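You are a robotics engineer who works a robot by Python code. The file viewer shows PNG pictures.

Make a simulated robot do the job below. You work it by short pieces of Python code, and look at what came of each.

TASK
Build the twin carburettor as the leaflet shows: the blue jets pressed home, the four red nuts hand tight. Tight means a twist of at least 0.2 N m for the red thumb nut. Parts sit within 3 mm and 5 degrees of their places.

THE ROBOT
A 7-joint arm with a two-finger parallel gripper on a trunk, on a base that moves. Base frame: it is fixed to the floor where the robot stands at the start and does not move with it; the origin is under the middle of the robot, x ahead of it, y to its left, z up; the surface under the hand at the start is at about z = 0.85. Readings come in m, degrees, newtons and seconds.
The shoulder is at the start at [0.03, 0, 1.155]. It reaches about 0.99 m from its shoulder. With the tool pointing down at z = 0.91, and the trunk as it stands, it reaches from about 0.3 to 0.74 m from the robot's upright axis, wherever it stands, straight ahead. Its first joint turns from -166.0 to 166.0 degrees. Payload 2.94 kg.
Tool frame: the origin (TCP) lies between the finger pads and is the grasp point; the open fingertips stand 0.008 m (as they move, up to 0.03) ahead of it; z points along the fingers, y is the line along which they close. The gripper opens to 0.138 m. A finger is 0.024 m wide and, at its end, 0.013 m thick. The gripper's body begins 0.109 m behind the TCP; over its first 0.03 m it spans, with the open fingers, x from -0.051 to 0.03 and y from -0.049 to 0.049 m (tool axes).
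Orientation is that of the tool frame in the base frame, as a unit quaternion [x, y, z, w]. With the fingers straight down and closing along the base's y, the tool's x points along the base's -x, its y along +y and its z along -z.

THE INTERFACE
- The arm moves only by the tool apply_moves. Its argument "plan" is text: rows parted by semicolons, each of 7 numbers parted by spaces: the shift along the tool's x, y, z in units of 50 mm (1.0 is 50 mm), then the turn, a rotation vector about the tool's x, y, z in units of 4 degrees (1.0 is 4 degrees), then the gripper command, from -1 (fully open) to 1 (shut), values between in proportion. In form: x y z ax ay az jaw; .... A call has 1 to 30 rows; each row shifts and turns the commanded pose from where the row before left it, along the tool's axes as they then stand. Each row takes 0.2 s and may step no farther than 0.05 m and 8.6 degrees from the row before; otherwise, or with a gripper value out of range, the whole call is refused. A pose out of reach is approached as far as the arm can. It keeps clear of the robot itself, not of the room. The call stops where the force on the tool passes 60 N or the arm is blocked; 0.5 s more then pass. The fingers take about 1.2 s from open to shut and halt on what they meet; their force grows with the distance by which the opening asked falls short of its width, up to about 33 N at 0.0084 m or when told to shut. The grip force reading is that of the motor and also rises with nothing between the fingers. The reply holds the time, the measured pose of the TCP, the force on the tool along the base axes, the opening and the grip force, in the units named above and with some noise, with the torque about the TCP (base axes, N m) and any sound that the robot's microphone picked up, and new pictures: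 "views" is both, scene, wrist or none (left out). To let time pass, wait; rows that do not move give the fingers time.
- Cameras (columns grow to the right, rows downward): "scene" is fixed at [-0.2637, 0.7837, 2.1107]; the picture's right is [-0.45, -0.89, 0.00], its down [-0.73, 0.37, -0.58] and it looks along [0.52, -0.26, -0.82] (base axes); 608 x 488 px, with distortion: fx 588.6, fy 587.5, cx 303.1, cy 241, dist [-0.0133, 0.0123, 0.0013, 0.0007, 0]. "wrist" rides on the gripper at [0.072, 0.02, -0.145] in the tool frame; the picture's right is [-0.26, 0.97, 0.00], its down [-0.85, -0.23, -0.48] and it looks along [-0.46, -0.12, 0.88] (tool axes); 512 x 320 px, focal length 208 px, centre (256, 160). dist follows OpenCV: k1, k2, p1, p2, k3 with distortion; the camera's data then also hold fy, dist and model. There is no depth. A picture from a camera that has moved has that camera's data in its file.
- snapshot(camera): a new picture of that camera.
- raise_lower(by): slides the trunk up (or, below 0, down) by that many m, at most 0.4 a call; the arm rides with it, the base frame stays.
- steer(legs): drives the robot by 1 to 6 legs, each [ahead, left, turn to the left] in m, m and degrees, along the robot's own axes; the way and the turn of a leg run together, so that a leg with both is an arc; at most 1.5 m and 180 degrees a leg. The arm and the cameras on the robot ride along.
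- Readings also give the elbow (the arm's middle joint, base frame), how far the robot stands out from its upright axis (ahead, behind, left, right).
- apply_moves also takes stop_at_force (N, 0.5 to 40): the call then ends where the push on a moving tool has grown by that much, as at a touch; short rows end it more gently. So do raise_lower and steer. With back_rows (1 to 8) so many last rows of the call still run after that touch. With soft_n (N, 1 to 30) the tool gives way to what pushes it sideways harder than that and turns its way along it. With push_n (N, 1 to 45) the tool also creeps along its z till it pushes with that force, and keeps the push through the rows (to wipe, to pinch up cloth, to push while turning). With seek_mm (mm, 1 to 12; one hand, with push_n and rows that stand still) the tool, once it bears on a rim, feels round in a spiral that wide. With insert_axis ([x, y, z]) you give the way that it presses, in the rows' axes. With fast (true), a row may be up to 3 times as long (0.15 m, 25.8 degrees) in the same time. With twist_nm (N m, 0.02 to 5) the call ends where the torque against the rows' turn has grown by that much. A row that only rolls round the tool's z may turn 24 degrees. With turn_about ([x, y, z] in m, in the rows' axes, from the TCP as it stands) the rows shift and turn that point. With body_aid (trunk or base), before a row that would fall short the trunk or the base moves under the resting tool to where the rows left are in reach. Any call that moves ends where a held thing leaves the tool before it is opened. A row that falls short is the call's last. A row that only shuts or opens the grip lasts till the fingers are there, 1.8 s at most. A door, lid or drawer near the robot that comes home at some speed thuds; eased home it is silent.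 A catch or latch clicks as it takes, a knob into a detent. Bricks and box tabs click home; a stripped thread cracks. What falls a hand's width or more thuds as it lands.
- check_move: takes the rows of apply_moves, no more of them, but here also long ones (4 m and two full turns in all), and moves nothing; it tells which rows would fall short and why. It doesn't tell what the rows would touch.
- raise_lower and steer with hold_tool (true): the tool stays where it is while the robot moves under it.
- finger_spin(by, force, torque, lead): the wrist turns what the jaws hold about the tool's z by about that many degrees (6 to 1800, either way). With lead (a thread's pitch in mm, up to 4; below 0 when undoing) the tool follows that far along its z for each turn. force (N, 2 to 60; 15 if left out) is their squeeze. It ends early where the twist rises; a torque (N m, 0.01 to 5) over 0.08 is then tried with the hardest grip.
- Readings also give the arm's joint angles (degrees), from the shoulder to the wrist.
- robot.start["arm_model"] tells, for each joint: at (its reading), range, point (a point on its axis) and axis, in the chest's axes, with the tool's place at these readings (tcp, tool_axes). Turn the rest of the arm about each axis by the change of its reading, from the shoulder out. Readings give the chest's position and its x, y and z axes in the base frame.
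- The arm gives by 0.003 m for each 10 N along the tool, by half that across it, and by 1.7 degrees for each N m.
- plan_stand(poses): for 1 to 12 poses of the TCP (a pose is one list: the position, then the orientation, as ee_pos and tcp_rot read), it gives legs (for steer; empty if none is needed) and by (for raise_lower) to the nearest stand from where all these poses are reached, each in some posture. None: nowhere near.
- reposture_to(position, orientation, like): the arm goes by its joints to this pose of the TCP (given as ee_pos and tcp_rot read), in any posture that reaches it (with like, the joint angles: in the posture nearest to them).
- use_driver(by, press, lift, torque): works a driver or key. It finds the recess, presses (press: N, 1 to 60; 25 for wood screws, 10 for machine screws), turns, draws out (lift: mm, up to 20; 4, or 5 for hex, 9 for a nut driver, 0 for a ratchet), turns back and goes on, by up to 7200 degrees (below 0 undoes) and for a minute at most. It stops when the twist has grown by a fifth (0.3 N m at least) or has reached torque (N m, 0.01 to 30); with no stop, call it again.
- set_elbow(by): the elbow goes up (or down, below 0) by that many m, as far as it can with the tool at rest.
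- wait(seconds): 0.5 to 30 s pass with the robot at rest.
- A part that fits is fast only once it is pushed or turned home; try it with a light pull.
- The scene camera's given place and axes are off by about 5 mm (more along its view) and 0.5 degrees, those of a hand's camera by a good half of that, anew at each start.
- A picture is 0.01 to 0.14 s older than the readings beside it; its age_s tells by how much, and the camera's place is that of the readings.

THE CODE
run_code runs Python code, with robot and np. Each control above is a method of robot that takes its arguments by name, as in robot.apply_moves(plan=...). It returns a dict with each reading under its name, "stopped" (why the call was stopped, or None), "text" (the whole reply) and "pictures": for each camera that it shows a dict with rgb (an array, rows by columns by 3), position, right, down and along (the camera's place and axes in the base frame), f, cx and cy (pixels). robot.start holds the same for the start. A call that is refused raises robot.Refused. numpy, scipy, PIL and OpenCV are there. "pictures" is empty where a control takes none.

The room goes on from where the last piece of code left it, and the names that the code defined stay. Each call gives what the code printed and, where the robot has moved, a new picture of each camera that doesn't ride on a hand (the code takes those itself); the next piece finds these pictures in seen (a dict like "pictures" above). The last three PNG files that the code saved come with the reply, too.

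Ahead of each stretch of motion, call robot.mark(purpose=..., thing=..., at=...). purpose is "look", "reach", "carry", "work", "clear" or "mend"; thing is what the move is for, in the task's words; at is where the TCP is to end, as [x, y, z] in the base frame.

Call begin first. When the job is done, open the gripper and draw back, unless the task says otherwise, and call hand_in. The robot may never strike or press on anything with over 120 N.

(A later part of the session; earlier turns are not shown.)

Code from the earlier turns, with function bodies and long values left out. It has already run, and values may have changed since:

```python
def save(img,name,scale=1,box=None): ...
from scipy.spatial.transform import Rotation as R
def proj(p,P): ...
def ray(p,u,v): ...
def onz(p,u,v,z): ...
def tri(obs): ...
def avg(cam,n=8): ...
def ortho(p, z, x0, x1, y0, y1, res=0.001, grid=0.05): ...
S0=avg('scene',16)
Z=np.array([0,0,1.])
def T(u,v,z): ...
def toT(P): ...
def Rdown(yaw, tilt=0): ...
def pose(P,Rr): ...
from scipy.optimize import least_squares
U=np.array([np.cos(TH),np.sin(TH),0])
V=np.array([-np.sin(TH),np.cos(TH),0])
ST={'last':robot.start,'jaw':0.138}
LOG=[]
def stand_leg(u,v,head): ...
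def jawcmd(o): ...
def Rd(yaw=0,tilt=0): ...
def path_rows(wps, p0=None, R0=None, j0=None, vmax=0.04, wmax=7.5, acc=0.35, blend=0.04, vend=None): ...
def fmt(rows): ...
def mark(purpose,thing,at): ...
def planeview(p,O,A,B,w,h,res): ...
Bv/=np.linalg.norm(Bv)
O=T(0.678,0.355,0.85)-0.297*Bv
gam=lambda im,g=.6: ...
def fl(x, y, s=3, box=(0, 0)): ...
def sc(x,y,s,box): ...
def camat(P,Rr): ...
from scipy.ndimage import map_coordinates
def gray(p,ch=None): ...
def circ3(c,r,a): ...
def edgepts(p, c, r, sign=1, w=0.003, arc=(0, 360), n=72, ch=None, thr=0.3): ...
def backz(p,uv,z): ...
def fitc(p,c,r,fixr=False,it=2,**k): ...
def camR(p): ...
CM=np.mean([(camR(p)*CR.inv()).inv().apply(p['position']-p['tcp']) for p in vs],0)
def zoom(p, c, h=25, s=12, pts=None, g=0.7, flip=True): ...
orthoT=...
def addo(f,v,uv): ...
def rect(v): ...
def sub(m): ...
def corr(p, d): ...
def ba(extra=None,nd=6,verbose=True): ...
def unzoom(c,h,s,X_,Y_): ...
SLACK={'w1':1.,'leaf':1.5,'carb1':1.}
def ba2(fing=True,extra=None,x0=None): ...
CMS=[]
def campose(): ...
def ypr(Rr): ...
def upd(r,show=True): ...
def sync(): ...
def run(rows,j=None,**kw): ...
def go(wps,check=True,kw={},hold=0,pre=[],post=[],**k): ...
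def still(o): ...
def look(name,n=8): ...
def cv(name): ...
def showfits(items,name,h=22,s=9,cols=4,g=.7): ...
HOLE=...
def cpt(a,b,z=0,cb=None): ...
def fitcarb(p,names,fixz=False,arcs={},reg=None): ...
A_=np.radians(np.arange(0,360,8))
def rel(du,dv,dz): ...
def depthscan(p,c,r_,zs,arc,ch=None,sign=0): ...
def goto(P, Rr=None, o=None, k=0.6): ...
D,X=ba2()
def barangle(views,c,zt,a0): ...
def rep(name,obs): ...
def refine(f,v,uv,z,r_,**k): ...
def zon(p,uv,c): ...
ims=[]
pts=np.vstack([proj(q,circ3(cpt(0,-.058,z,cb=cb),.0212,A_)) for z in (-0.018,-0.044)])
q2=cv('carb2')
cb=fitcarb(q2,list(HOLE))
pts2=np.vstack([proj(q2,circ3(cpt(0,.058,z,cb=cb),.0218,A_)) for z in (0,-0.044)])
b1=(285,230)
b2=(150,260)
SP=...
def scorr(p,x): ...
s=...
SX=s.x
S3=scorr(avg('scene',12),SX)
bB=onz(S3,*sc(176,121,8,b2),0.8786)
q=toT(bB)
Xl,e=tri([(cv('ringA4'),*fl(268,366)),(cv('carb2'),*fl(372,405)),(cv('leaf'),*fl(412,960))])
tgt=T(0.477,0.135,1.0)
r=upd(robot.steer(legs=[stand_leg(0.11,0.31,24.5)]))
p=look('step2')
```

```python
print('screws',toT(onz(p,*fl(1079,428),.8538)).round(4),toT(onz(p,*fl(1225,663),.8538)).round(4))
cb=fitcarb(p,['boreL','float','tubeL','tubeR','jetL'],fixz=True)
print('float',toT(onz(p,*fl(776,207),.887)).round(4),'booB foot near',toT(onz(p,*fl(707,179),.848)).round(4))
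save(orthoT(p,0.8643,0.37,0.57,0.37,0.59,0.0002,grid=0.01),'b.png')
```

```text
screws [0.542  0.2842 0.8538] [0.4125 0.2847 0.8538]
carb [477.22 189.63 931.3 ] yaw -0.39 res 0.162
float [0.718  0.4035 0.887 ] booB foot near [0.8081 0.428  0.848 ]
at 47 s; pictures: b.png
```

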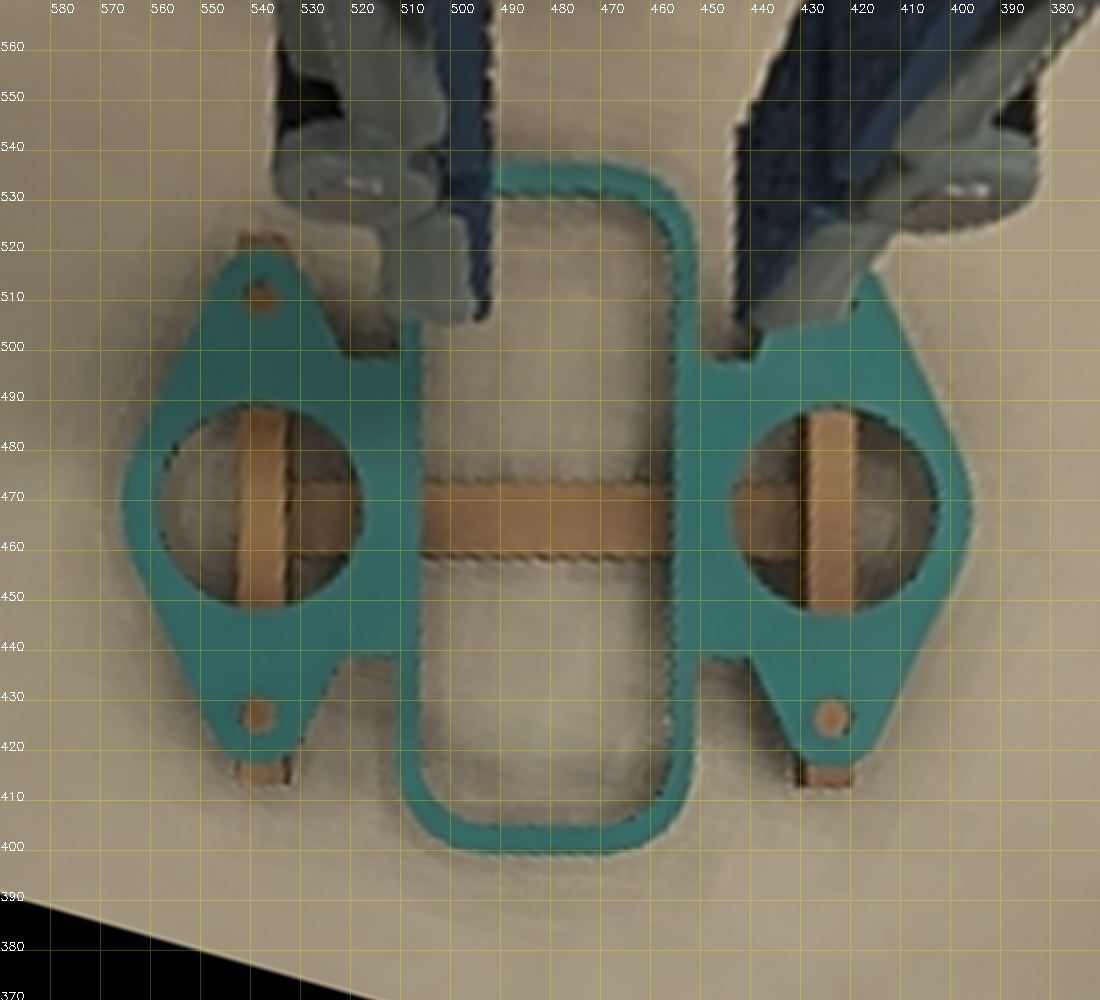

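```python
SLACK['step2']=1.5
tgt=T(0.826,0.4265,0.922)
mark('reach','second black insert',tgt)
go([(T(0.60,0.465,0.955),Rd()),(T(0.826,0.428,0.952),Rd()),(tgt,Rd())],hold=1,blend=0.03,vmax=0.035,kw=dict())
p=look('booB'); save(p['rgb'][::-1,::-1],'a.png',3)
c2,r_,e,m=fitc(p,T(.826,.4265,.8485),0.0208,w=0.005,arc=(115,245),it=3,fixr=True); print('foot',toT(c2).round(4),m)
q=toT(c2); save(orthoT(p,0.8645,q[0]-.03,q[0]+.03,q[1]-.03,q[1]+.03,0.0001,grid=0.01,g=.4),'b.png')
```

```text
t 50.5 uvz [825.7 427.1 923.2] ypr [-0.16  0.09  0.01] F [0.2, 0.1, -0.5] Tq [0.02, 0.0, 0.03] open 0.0298 ff 0.1 stop None
   rows 14 meas-cmd mm [-0.3  0.6  1.2] deg [ 0.01  0.09 -0.16] J [-4.1, 70.2, 21.3, 35.7, -20.6, 76.3, 16.5]
foot [0.8263 0.426  0.8485] 0.111328384489226
at 50 s; pictures: scene, a.png, b.png
```

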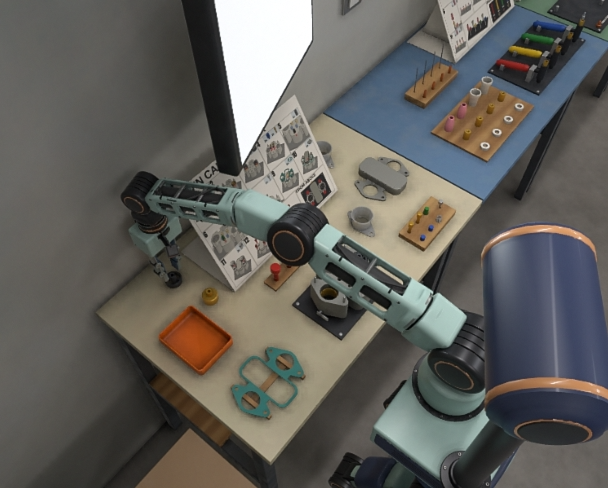

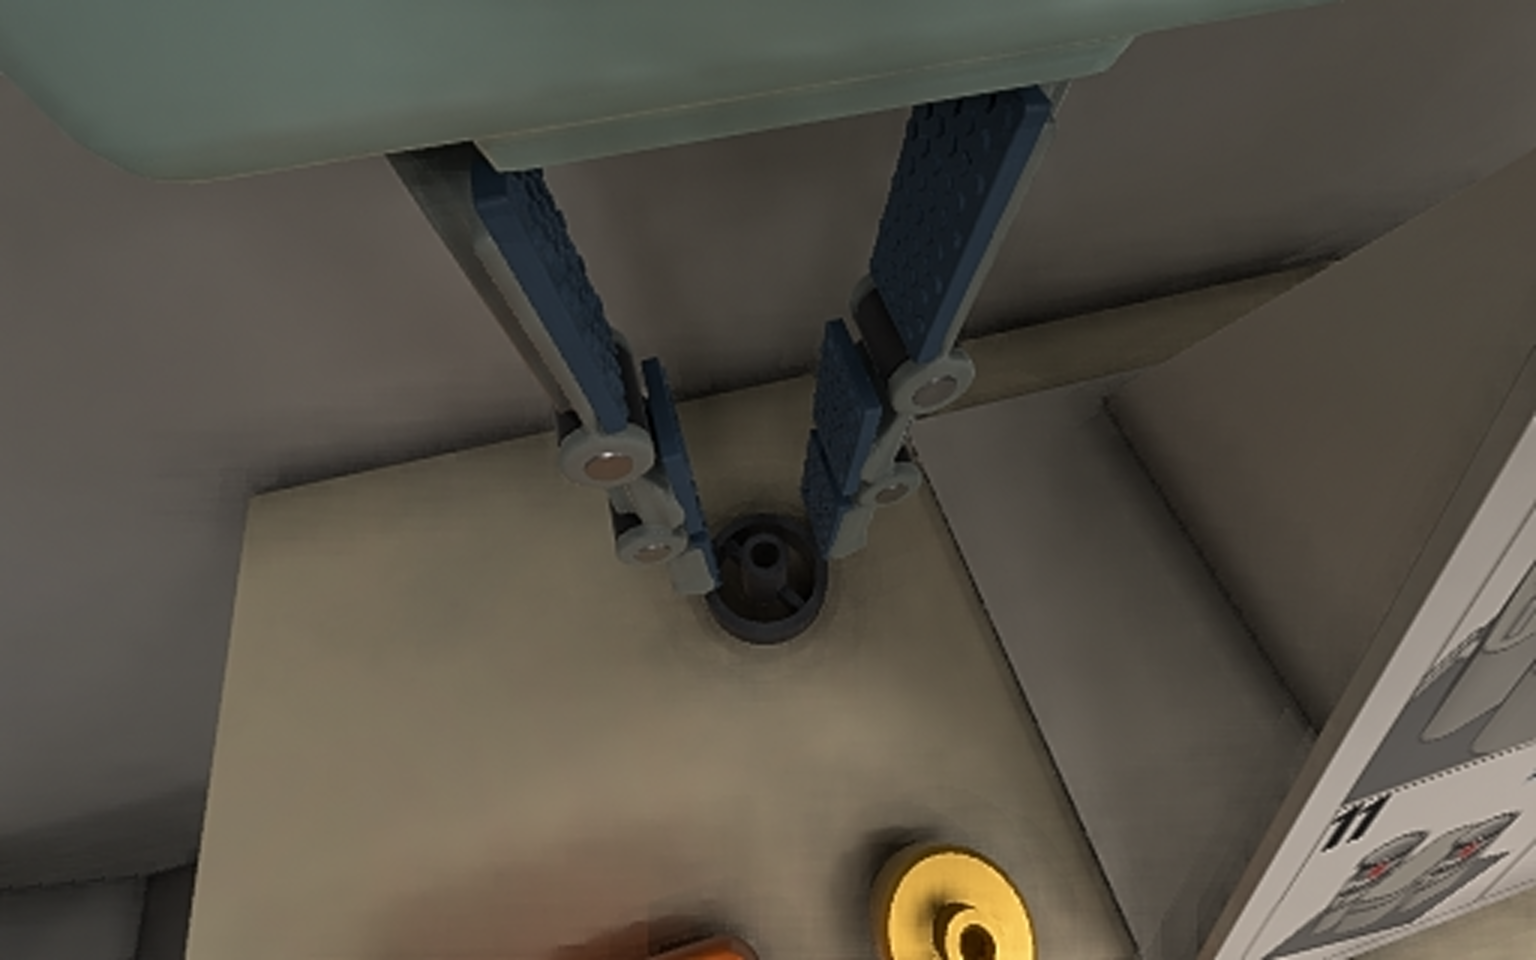

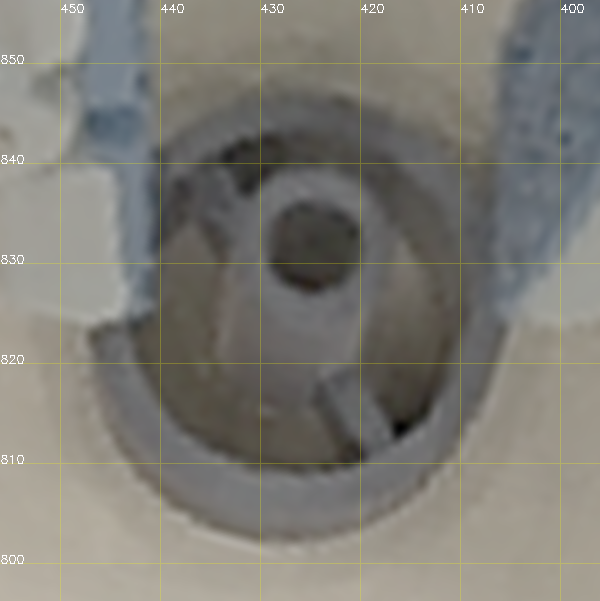

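```python
save(barangle(['booB'],T(.8263,.4262,0),0.8645,32.5),'b.png',1.6)
tgt=T(.8263,.4261,0.9003)
mark('reach','second black insert',tgt)
go([goto(tgt,Rd(),0.026,k=0.8)],vmax=0.012,hold=1)
p=look('booB2')
c,r_,e,m=fitc(p,T(.8263,.4261,.8786),0.0044,w=0.003,it=3,n=36); d=ST['R'].inv().apply(c-ST['p'])*1000; print('in tool',d.round(1),r_,m)
if abs(d[0])<2.5 and abs(d[1])<2.5 and m<0.25: r=run([still(0.008)])
p=look('booB3'); save(np.hstack([zoom(cv('booB2'),(256,140),35,9,g=.4),zoom(p,(256,140),35,9,g=.4)]),'a.png')
```

```text
t 51.7 uvz [825.1 424.4 896.9] ypr [-0.13  0.   -0.13] F [-1.6, -0.4, 1.5] Tq [0.01, 0.0, -0.01] open 0.0265 ff 0.0 stop None
   rows 5 meas-cmd mm [-1.4 -1.3 -2.4] deg [-0.13  0.   -0.13] J [-4.1, 71.8, 20.8, 36.6, -20.7, 73.8, 16.7]
in tool [ 0.4  0.1 18.3] 0.0043858986694284684 0.07960589351992207
t 52.9 uvz [825.1 424.3 896.9] ypr [-0.13 -0.   -0.14] F [-0.07, 0.23, -0.08] Tq [0.02, 0.03, 0.01] open 0.0151 ff 19.7 stop None
   rows 1 meas-cmd mm [-1.4 -1.3 -2.5] deg [-0.14 -0.   -0.13] J [-4.1, 71.8, 20.8, 36.6, -20.7, 73.8, 16.7]
at 53 s; pictures: scene, b.png, a.png
```

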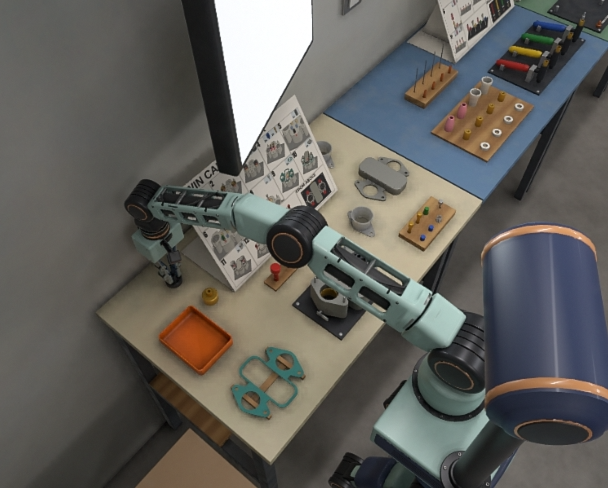

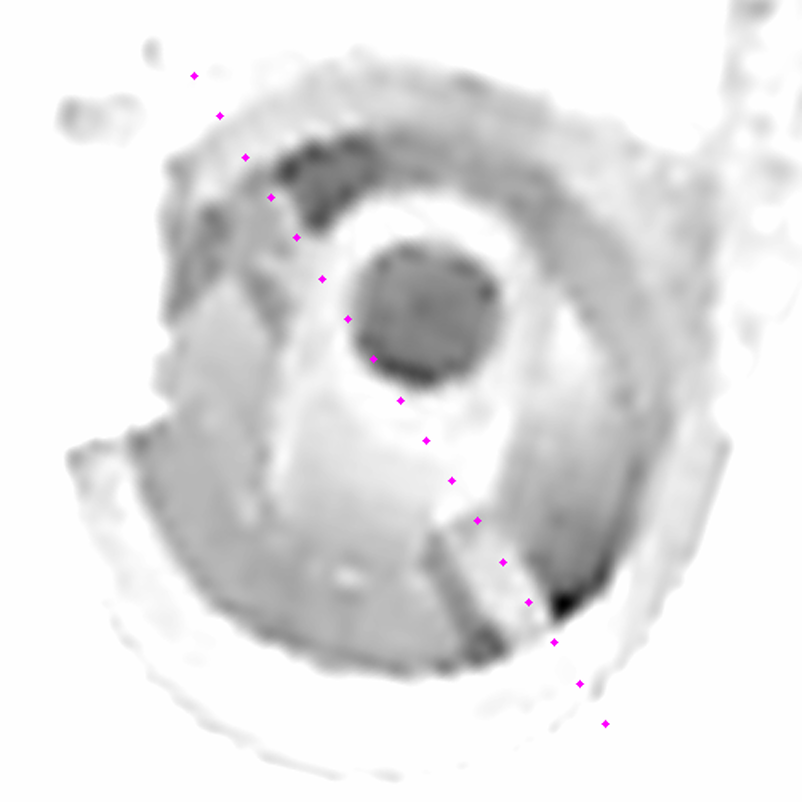

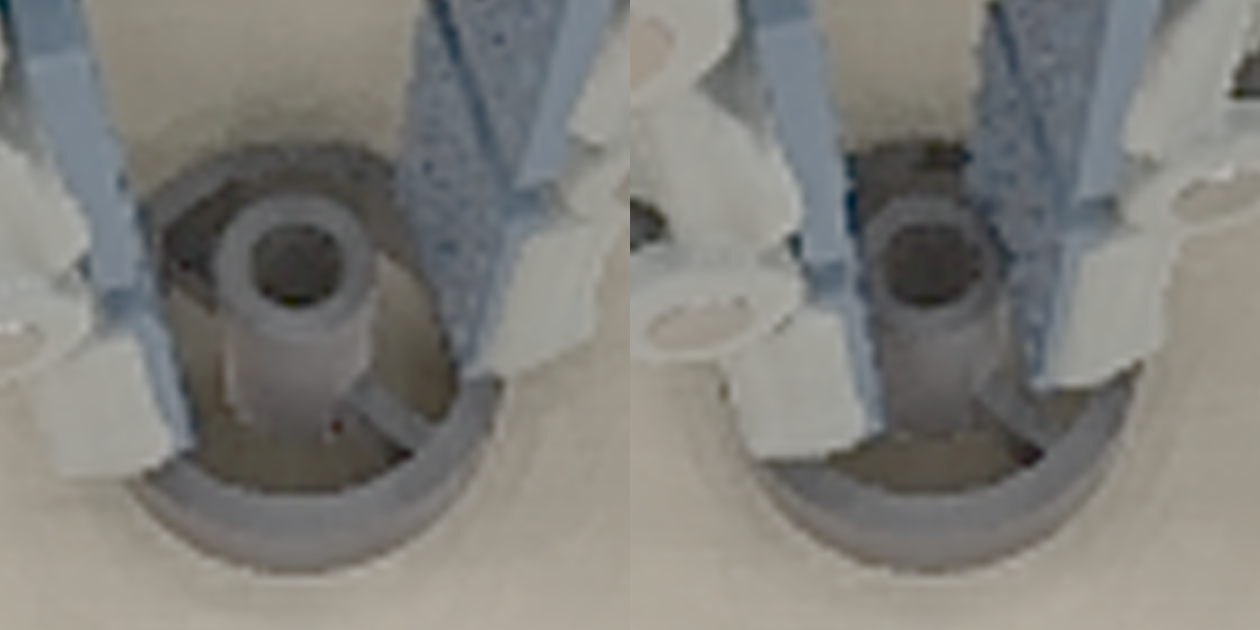

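```python
ST['pc']=ST['pc']+T(-0.0005,-0.0003,-0.0008)
tgt=cpt(0,.058,0.056)
mark('carry','second black insert',tgt)
go([(T(0.825,0.426,0.965),Rd()),(T(0.62,0.43,0.975),Rd(5)),(T(0.53,0.36,1.025),Rd(35)),(cpt(0,.058,.095),Rd(56.7)),(tgt,)],hold=2,blend=0.03,vend=0.25)
p=look('booB4'); save(p['rgb'][::-1,::-1],'b.png',3)
cb=fitcarb(p,['float','tubeR','tubeL','jetL','jetR','pump'],reg='booB4')
tp=ST['p']; ax=ST['R'].apply([0,0,1])
c,r_,e,m=fitc(p,tp+ax*0.0183,0.0044,w=0.002,it=3,n=36); print('top',(toT(c)*1000).round(1),r_,m, (ST['R'].inv().apply(c-tp)*1000).round(1),'bore',(toT(cpt(0,.058,cb=cb))*1000).round(1))
save(np.hstack([zoom(cv('booB3'),(256,140),35,10,g=.4),zoom(p,(256,140),35,10,g=.4)]),'a.png')
```

```text
t 56.9 uvz [477.4 254.7 986.6] ypr [ 5.691e+01 -5.000e-02  1.900e-01] F [0.45, 0.13, -0.48] Tq [-0.03, 0.02, 0.01] open 0.0151 ff 20.2 stop None
   rows 19 meas-cmd mm [ 0.2  5.6 -0.7] deg [0.15 0.13 0.21] J [41.4, 11.0, 35.1, 131.1, -9.6, 40.4, -56.5]
carb [476.57 195.74 931.29] yaw -0.39 res 0.104
top [477.  254.4 968.3] 0.004429168850649247 0.045114673207776596 [ 0.4  0.1 18.3] bore [477.  253.7 931.3]
at 57 s; pictures: scene, b.png, a.png
```

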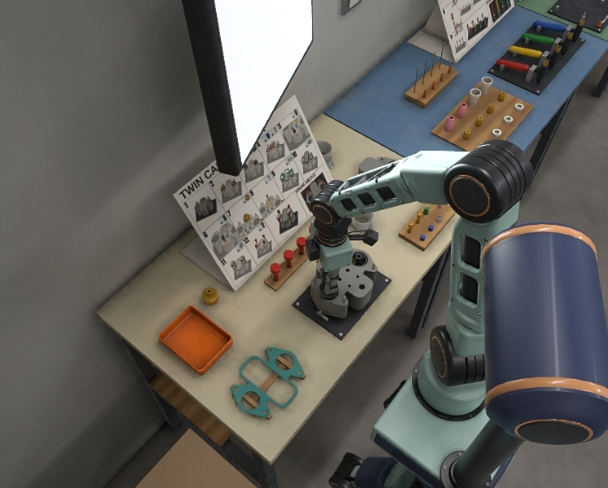

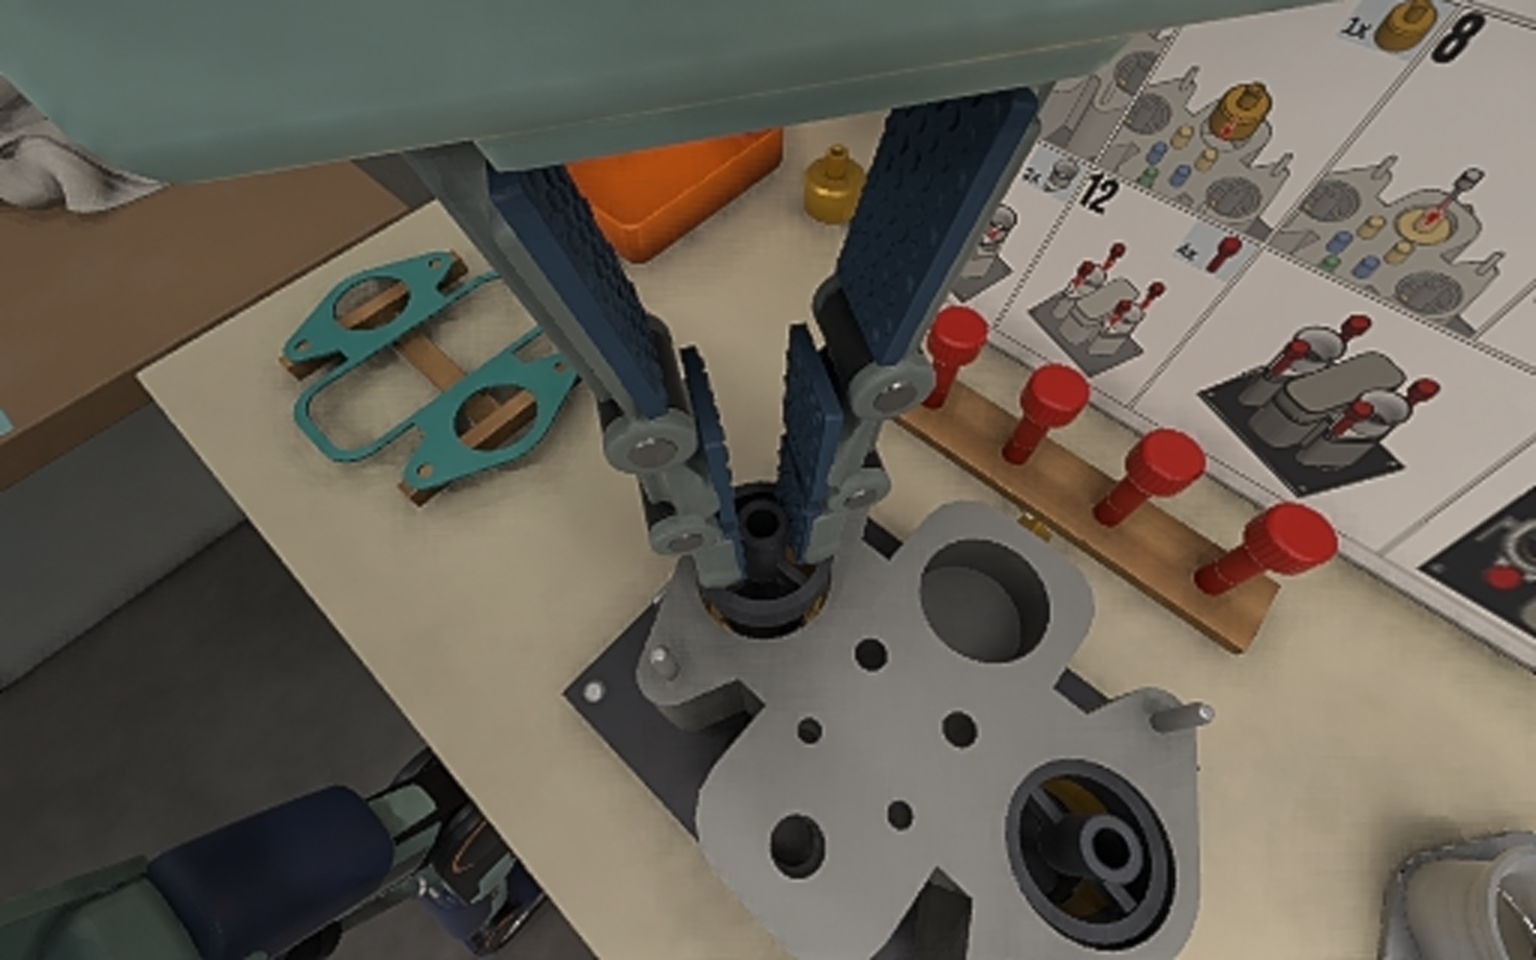

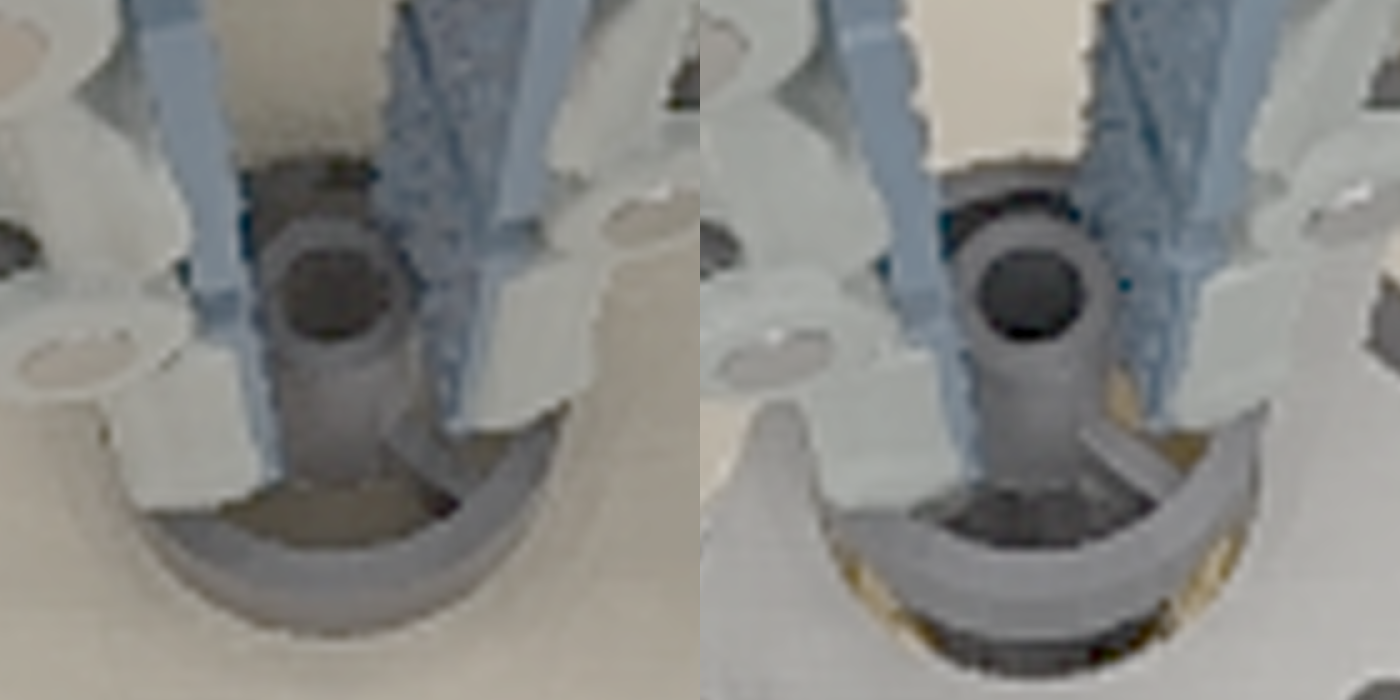

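```python
AM=robot.start['arm_model']
def fk(r):
    P=np.array(AM['tcp']); Rr=R.from_matrix(np.array(AM['tool_axes']).T)
    for i in range(6,-1,-1):
        a=np.array(AM['axis'][i]); Q=R.from_rotvec(a/np.linalg.norm(a)*np.radians(r['joint angles'][i]-AM['at'][i])); o=np.array(AM['point'][i])
        P=o+Q.apply(P-o); Rr=Q*Rr
    C=R.from_matrix(np.array(r['chest axes']).T)
    return np.array(r['chest position'])+C.apply(P),C*Rr
off=len(LOG)-len(CMS)
for r,c in zip(LOG[off:],CMS):
    P,Rr=fk(r); e=np.array(r['ee_pos'])
    print(r['time_s'],(toT(e)*1000).round(0),'yaw',ypr(R.from_quat(r['tcp_rot']))[0].round(0),'ee-fk',(toT(e-P)*1000).round(1),np.degrees(toT((R.from_quat(r['tcp_rot'])*Rr.inv()).as_rotvec())).round(2),'cam-CM',((c[0]-CM)*1000).round(1),'chest',(toT(r['chest position'])*1000).round(1))
```

```text
7.3 [ 497.  175. 1002.] yaw 0.0 ee-fk [ 0.7 -0.1 -0.9] [ 0.03  0.12 -0.18] cam-CM [-0.  -0.2 -0.8] chest [ 108.8  -41.5 1155.2]
9.5 [437.  18. 925.] yaw -0.0 ee-fk [ 0.4 -0.9 -1.4] [ 0.06 -0.05  0.07] cam-CM [ 0.1  0.6 -0.5] chest [ 108.8  -41.5 1155.2]
10.9 [480.   2. 893.] yaw -0.0 ee-fk [ 1.  -0.3 -0.1] [ 0.04  0.04 -0.07] cam-CM [-0.  -0.4 -0.2] chest [ 108.8  -41.4 1155.2]
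12.0 [480.   2. 893.] yaw 0.0 ee-fk [ 0.8  0.  -0.4] [ 0.18 -0.09  0.05] cam-CM [-0.  -0.4 -0.1] chest [ 108.8  -41.5 1155.2]
14.1 [476. 135. 983.] yaw 0.0 ee-fk [ 0.7 -0.5  0. ] [ 0.05 -0.   -0.01] cam-CM [-0.1 -0.3 -0.7] chest [ 108.7  -41.4 1155. ]
15.9 [477. 133. 963.] yaw 0.0 ee-fk [ 0.2 -0.1 -0.6] [ 0.12 -0.17  0.08] cam-CM [ 0.1 -0.7 -1.1] chest [ 108.8  -41.5 1154.9]
16.4 [477. 133. 963.] yaw 0.0 ee-fk [ 0.1 -0.2 -0.8] [ 0.12 -0.17  0.08] cam-CM [ 0.1 -0.7 -1.2] chest [ 108.8  -41.5 1155. ]
20.3 [ 807. -234.  928.] yaw 0.0 ee-fk [-0.  -2.   0.4] [ 0.01 -0.03  0.01] cam-CM [-1.3  1.6  0.2] chest [ 108.8  -41.5 1155.1]
21.5 [ 806. -232.  891.] yaw 0.0 ee-fk [-0.8  0.3 -0.1] [-0.02 -0.01  0.02] cam-CM [-1.8 -0.4 -0.6] chest [ 108.8  -41.5 1155.1]
22.4 [ 806. -232.  892.] yaw 0.0 ee-fk [-1.2  0.5 -0.7] [-0.04 -0.01 -0.04] cam-CM [-1.9 -0.4 -0.7] chest [ 108.8  -41.5 1155.1]
26.9 [477. 252. 979.] yaw 0.0 ee-fk [0.1 0.9 0.6] [ 0.12  0.03 -0.09] cam-CM [-0.7 -1.7  0.3] chest [ 108.8  -41.5 1155.1]
28.2 [476. 249. 964.] yaw 0.0 ee-fk [-0.3  0.1 -0.5] [ 0.01  0.15 -0.07] cam-CM [-0.1  0.6 -1.2] chest [ 108.9  -41.3 1155.1]
29.2 [475. 248. 963.] yaw 0.0 ee-fk [ 0.2 -1.  -0.9] [-0.05  0.04 -0.18] cam-CM [ 0.1  0.2 -1.1] chest [ 108.8  -41.5 1155.1]
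31.9 [582. 371. 920.] yaw 45.0 ee-fk [-0.6  0.3 -0.9] [ 0.01 -0.05 -0.04] cam-CM [-2.  -1.  -0.6] chest [ 108.8  -41.5 1154.9]
33.1 [583. 377. 899.] yaw 45.0 ee-fk [ 0.2  0.3 -1. ] [ 0.01 -0.13 -0.12] cam-CM [-0.9 -2.5 -1.1] chest [ 108.8  -41.5 1154.9]
34.7 [583. 376. 899.] yaw 45.0 ee-fk [ 0.4 -0.3 -1.5] [-0.06 -0.05 -0.07] cam-CM [-0.9 -2.5 -1.1] chest [ 108.8  -41.5 1154.9]
38.9 [475. 133. 989.] yaw -43.0 ee-fk [-0.3 -0.3 -0.4] [ 0.   -0.05 -0.  ] cam-CM [-0.3 -0.7  1. ] chest [ 108.7  -41.4 1155.2]
40.9 [475. 133. 966.] yaw -43.0 ee-fk [-0.7 -1.3 -1.1] [-0.03 -0.   -0.07] cam-CM [-0.2  1.3 -0.3] chest [ 108.8  -41.5 1155.1]
41.5 [475. 133. 966.] yaw -43.0 ee-fk [-1.  -0.6 -1. ] [0.   0.16 0.08] cam-CM [ 0.1  0.3 -1.2] chest [ 108.8  -41.5 1155.1]
43.9 [ 476.  135. 1001.] yaw -0.0 ee-fk [-0.2  0.8 -0. ] [ 0.1  -0.09  0.04] cam-CM [-1.3 -0.2 -0.3] chest [ 108.8  -41.5 1155.1]
47.4 [ 479.  479. 1000.] yaw -1.0 ee-fk [1.9 0.5 1.1] [ 0.06 -0.13 -0.08] cam-CM [-0.1 -0.6 -1.5] chest [ 109.6  304.  1153.8]
50.5 [824. 426. 922.] yaw -0.0 ee-fk [-0.   0.2  0.1] [-0.    0.02 -0.09] cam-CM [-1.4  0.7 -1.3] chest [ 109.6  303.6 1153.5]
51.7 [825. 425. 898.] yaw -0.0 ee-fk [ 0.5 -0.3  1.2] [ 0.12  0.04 -0.06] cam-CM [-0.2 -0.8  1. ] chest [ 109.7  303.6 1153.5]
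52.9 [825. 425. 898.] yaw -0.0 ee-fk [ 0.6 -0.4  1.2] [ 0.09 -0.06 -0.06] cam-CM [-0.2 -0.7  1. ] chest [ 109.7  303.6 1153.5]
56.9 [477. 253. 986.] yaw 57.0 ee-fk [0.8 2.  1.1] [-0.14 -0.02  0.11] cam-CM [-1.9  0.5 -0.6] chest [ 109.6  303.6 1154.1]
at 57 s; pictures: none, as the robot has not moved
```

```python
mark('carry','second black insert',ST['p']+T(0,-.7,-22.5)/1000)
r=go([(rel(0.1,-0.7,-3),),(rel(0.1,-0.7,-22.5),)],blend=0.001,vmax=0.005,acc=0.5,kw=dict(stop_at_force=5))
if ST['p'][2]<0.968:
    mark('clear','second black insert',ST['p']); run([still(0.024)])
p=look('booB5'); save(zoom(p,(256,145),45,11,g=.5),'a.png')
cb=fitcarb(p,['float','tubeR','tubeL','jetL','jetR','pump'],reg='booB5')
c,r_,e,m=fitc(p,cpt(0,.058,0.012,cb=cb),0.0044,w=0.002,it=3,n=36); print('tube top',(toT(zon(p,proj(p,c),cpt(0,.058,cb=cb))-cpt(0,.058,cb=cb))*1000).round(1),r_,m)
save(orthoT(p,cb[2]-0.002,cb[0]-.035,cb[0]+.035,cb[1]-.09,cb[1]+.09,0.00013,grid=0.01,g=.5),'b.png')
```

```text
t 58.6 uvz [477.8 249.9 965.5] ypr [5.671e+01 3.000e-02 1.500e-01] F [-0.5, -0.3, -0.3] Tq [-0.01, 0.01, -0.02] open 0.0151 ff 20.1 stop None
   rows 6 meas-cmd mm [0.5 1.5 0.7] deg [0.06 0.14 0.01] J [39.8, 14.2, 33.5, 132.1, -12.9, 36.9, -53.8]
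t 59.1 uvz [477.7 249.8 965.4] ypr [5.671e+01 2.000e-02 1.500e-01] F [-0.13, 0.0, -0.12] Tq [0.02, 0.01, 0.0] open 0.0238 ff 0.0 stop None
   rows 1 meas-cmd mm [0.5 1.4 0.6] deg [0.06 0.14 0.01] J [39.8, 14.2, 33.5, 132.1, -12.9, 36.8, -53.8]
carb [476.62 193.06 931.64] yaw -0.53 res 0.055
tube top [ 0.8 -0.8 12.3] 0.0044478542665706226 0.060393188212949735
at 59 s; pictures: scene, a.png, b.png
```

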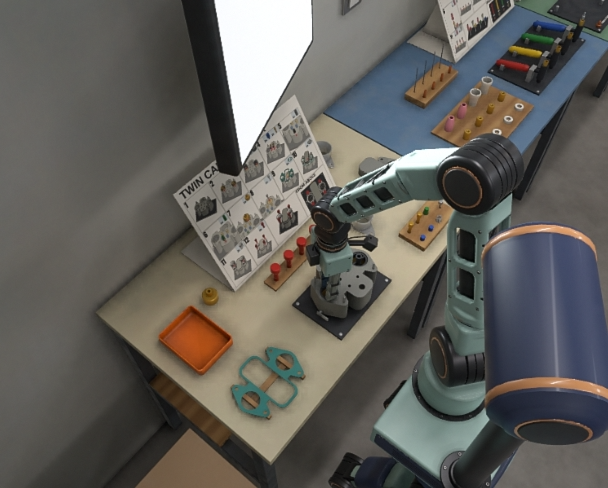

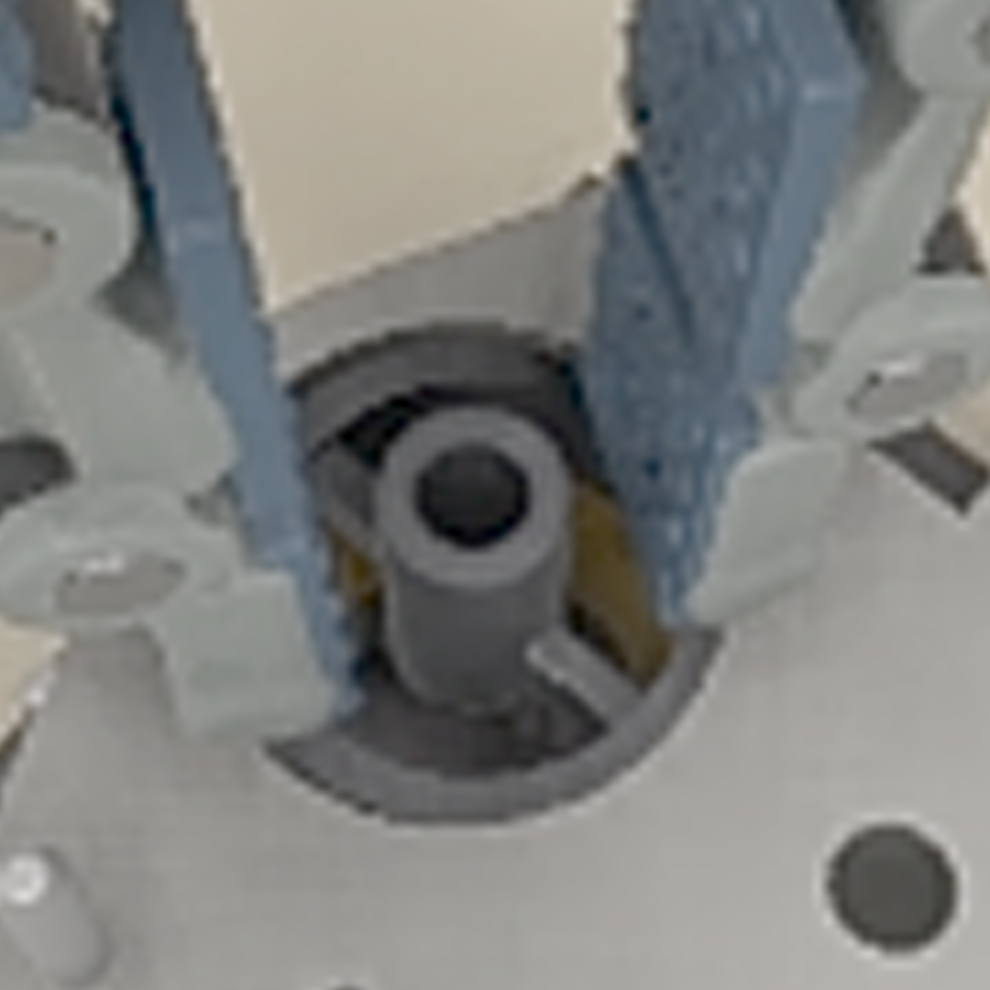

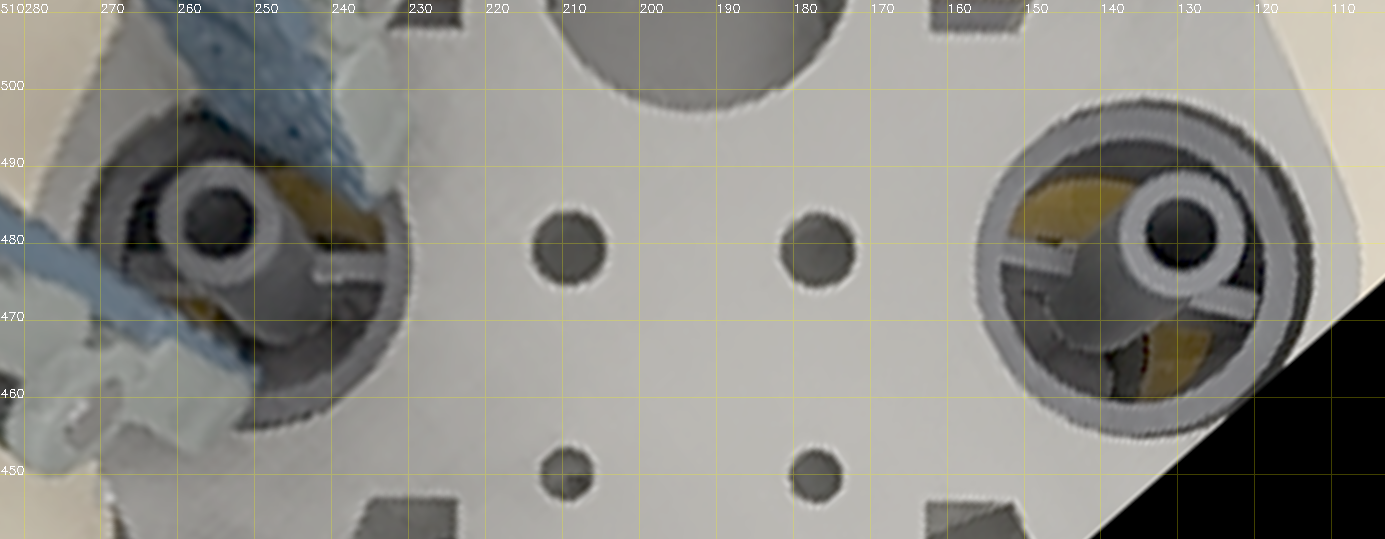

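```python
def barfit(p,c,zb,rng,rr=(0.009,0.016),sides=(1,-1)):
    g=gray(p); out=[]
    for a in rng:
        d=np.cos(np.radians(a))*U+np.sin(np.radians(a))*V; n=np.cross(Z,d); s=np.concatenate([k*np.linspace(*rr,12) for k in sides])
        val=lambda o: map_coordinates(g,proj(p,np.r_[c[:2],zb]+s[:,None]*d+o*n).T[::-1],order=1).mean()
        out.append(val(0)+.5*(val(.0008)+val(-.0008))-(val(.0026)+val(-.0026)))
    return rng[int(np.argmax(out))],max(out)
rng=np.arange(60,120,.5)
for v in ('booB4','booB5'):
    q=cv(v); cb=fitcarb(q,['float','tubeR','tubeL','jetL','jetR','pump'])
    for dz in (-0.002,-0.004):
        c,r_,e,m=fitc(q,cpt(0,-.058,-0.002,cb=cb),0.017,w=0.002,arc=(30,200))
        print(v,dz,barfit(q,c,cb[2]+dz,rng),(toT(c-cpt(0,-.058,cb=cb))*1000).round(1),r_)
print('left',barfit(q,cpt(0,.058,cb=cb),cb[2]-0.003,rng,sides=(-1,)))
save(np.hstack([barangle(['booB5'],c,cb[2]-0.003,78),barangle(['booB5'],cpt(0,.058,cb=cb),cb[2]-0.003,90)]),'a.png',1.5)
```

```text
carb [476.57 195.74 931.29] yaw -0.39 res 0.104
booB4 -0.002 (np.float64(77.5), np.float64(36.40808513946547)) [ 0.5  0.9 -2. ] 0.017332263944203324
booB4 -0.004 (np.float64(77.0), np.float64(71.30254876801729)) [ 0.5  0.9 -2. ] 0.017332263944203324
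carb [476.62 193.06 931.64] yaw -0.53 res 0.055
booB5 -0.002 (np.float64(73.5), np.float64(33.399035852400004)) [ 0.3  0.7 -2. ] 0.017246780706758613
booB5 -0.004 (np.float64(77.0), np.float64(66.00890980054234)) [ 0.3  0.7 -2. ] 0.017246780706758613
left (np.float64(90.0), np.float64(65.36688675145685))
at 59 s; pictures: a.png
```

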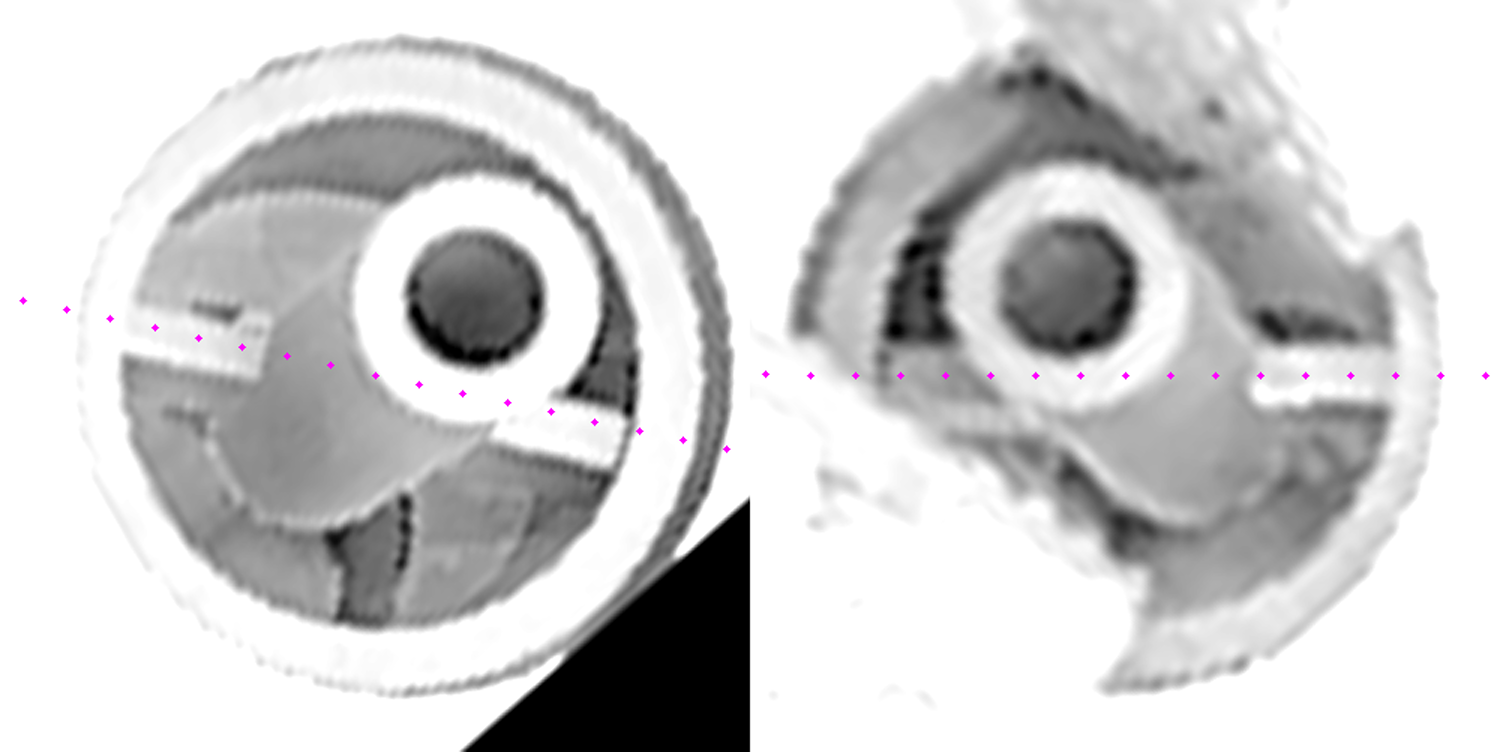

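```python
SLACK['booB4']=5; SLACK['booB5']=.4
c=cpt(0,-.058,cb=cb)+T(.0004,.0005,0); tgt=np.r_[c[:2],0.9655]
e=ST['p']-ST['pc']; ST['pc']=ST['pc']+0.5*e
mark('mend','first black insert',tgt)
go([(rel(0,0,24),),(tgt+0.024*Z,Rd(44.5),0.026),(tgt,)],hold=2,blend=0.012,vmax=0.03)
p=look('mend1'); cb=fitcarb(p,['boreR'],arcs={'boreR':(180,270)},fixz=True)
c,r_,e,m=fitc(p,np.r_[c[:2],0.9435],0.0044,w=0.003,it=3,n=36); d=ST['R'].inv().apply(c-ST['p'])*1000; print('in tool',d.round(1),r_,m)
save(zoom(p,(256,145),45,11,g=.5),'a.png')
```

```text
t 61.0 uvz [476.5 135.2 966.4] ypr [44.37 -0.15 -0.08] F [-0.41, -0.49, -0.07] Tq [-0.01, 0.02, 0.01] open 0.0268 ff 0.0 stop None
   rows 9 meas-cmd mm [-0.  -0.4  0.9] deg [ 0.05 -0.16 -0.13] J [49.3, 17.6, 25.3, 125.7, -11.6, 38.7, -60.6]
carb [476.2  193.37 931.3 ] yaw -0.35 res 0.065
in tool [-0.3  0.4 22.9] 0.004513853742678451 0.07101155907885238
at 61 s; pictures: scene, a.png
```

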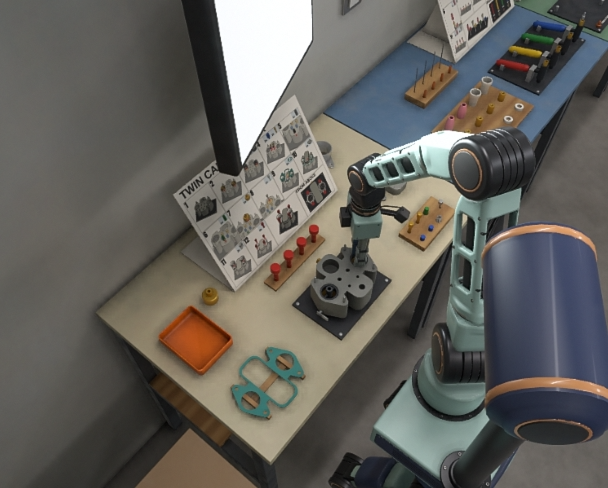

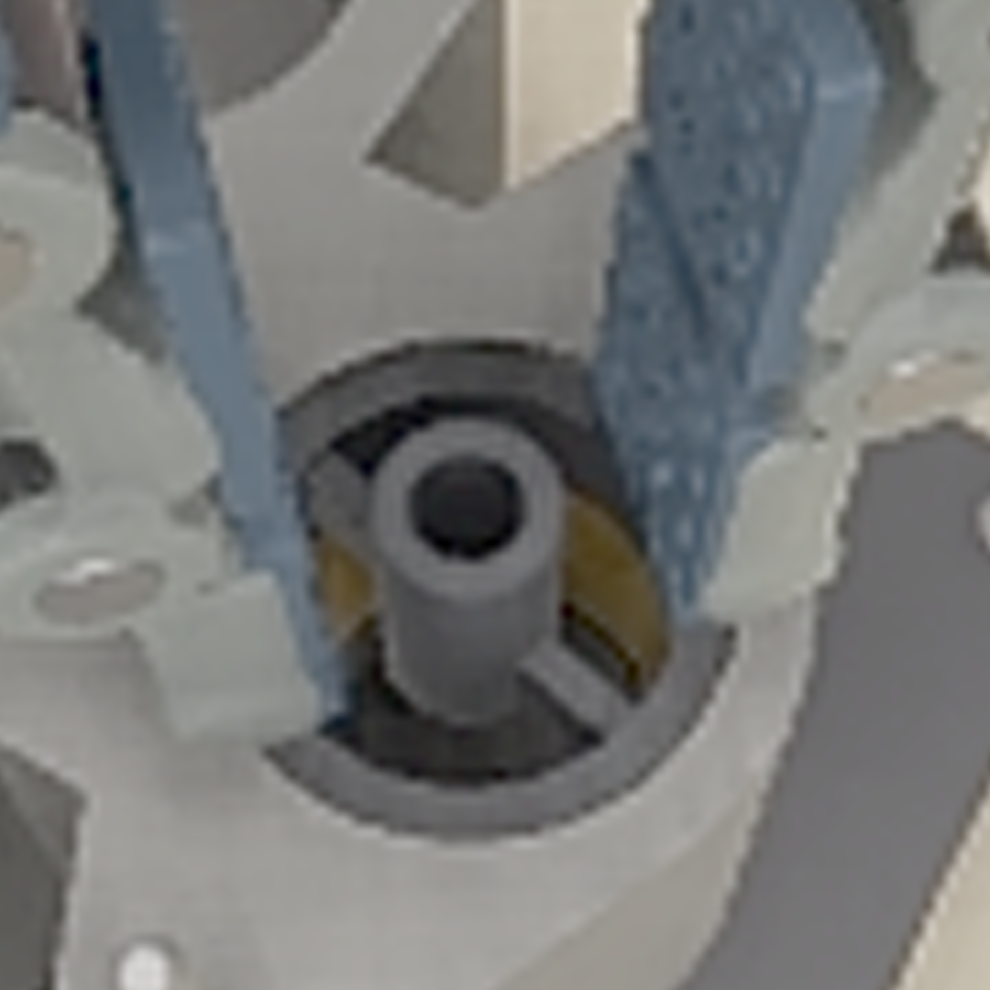

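```python
mark('mend','first black insert',ST['p'])
r=run([still(0.009)])
p=look('mend2'); c,r_,e,m=fitc(p,np.r_[c[:2],0.9435],0.0044,w=0.003,it=3,n=36)
a0=barfit(cv('mend1'),c,0.9275,rng,sides=(-1,)); a1=barfit(p,c,0.9275,rng,sides=(-1,)); print(a0,a1)
turn=12.1-(a1[0]-a0[0]); print('turn',turn)
assert 5<turn<22
y0=ypr(ST['Rc'])[0]
go([(ST['pc'],Rd(y0+turn))],wmax=5,acc=.6,hold=1)
p=look('mend3'); print(barfit(p,c,0.9275,rng,sides=(-1,)))
r=run([still(0.026)])
p=look('mend4'); c,r_,e,m=fitc(p,np.r_[c[:2],0.9435],0.0044,w=0.003,it=3,n=36); print(barfit(p,c,0.9275,rng,sides=(-1,)))
save(np.hstack([barangle(['mend1'],c,0.9275,77.5),barangle(['mend4'],c,0.9275,89.6)]),'a.png',1.5)
save(p['rgb'][::-1,::-1],'b.png',3)
```

```text
t 61.8 uvz [476.3 135.3 966.5] ypr [44.38 -0.13 -0.09] F [0.02, 0.09, -0.04] Tq [0.01, 0.0, 0.01] open 0.0156 ff 18.7 stop None
   rows 1 meas-cmd mm [-0.2 -0.3  1. ] deg [ 0.03 -0.16 -0.12] J [49.3, 17.5, 25.3, 125.8, -11.6, 38.7, -60.6]
(np.float64(73.5), np.float64(66.91028945052119)) (np.float64(75.5), np.float64(58.17219862162114))
turn 10.1
t 62.8 uvz [477.  135.2 966.5] ypr [54.5  -0.08 -0.21] F [0.2, 0.1, 0.8] Tq [0.01, -0.03, 0.02] open 0.0156 ff 18.7 stop None
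   rows 4 meas-cmd mm [ 0.5 -0.4  1. ] deg [-0.05 -0.22 -0.1 ] J [51.0, 17.7, 27.3, 125.9, -12.6, 38.8, -69.8]
(np.float64(88.5), np.float64(52.990568733648914))
t 63.4 uvz [476.9 135.1 966.5] ypr [54.56 -0.08 -0.21] F [0.11, 0.0, 0.24] Tq [0.01, 0.0, -0.01] open 0.0262 ff 0.1 stop None
   rows 1 meas-cmd mm [ 0.4 -0.4  1. ] deg [-0.05 -0.22 -0.04] J [51.0, 17.7, 27.3, 125.9, -12.6, 38.7, -69.8]
(np.float64(86.0), np.float64(65.80160762395242))
at 63 s; pictures: scene, a.png, b.png
```

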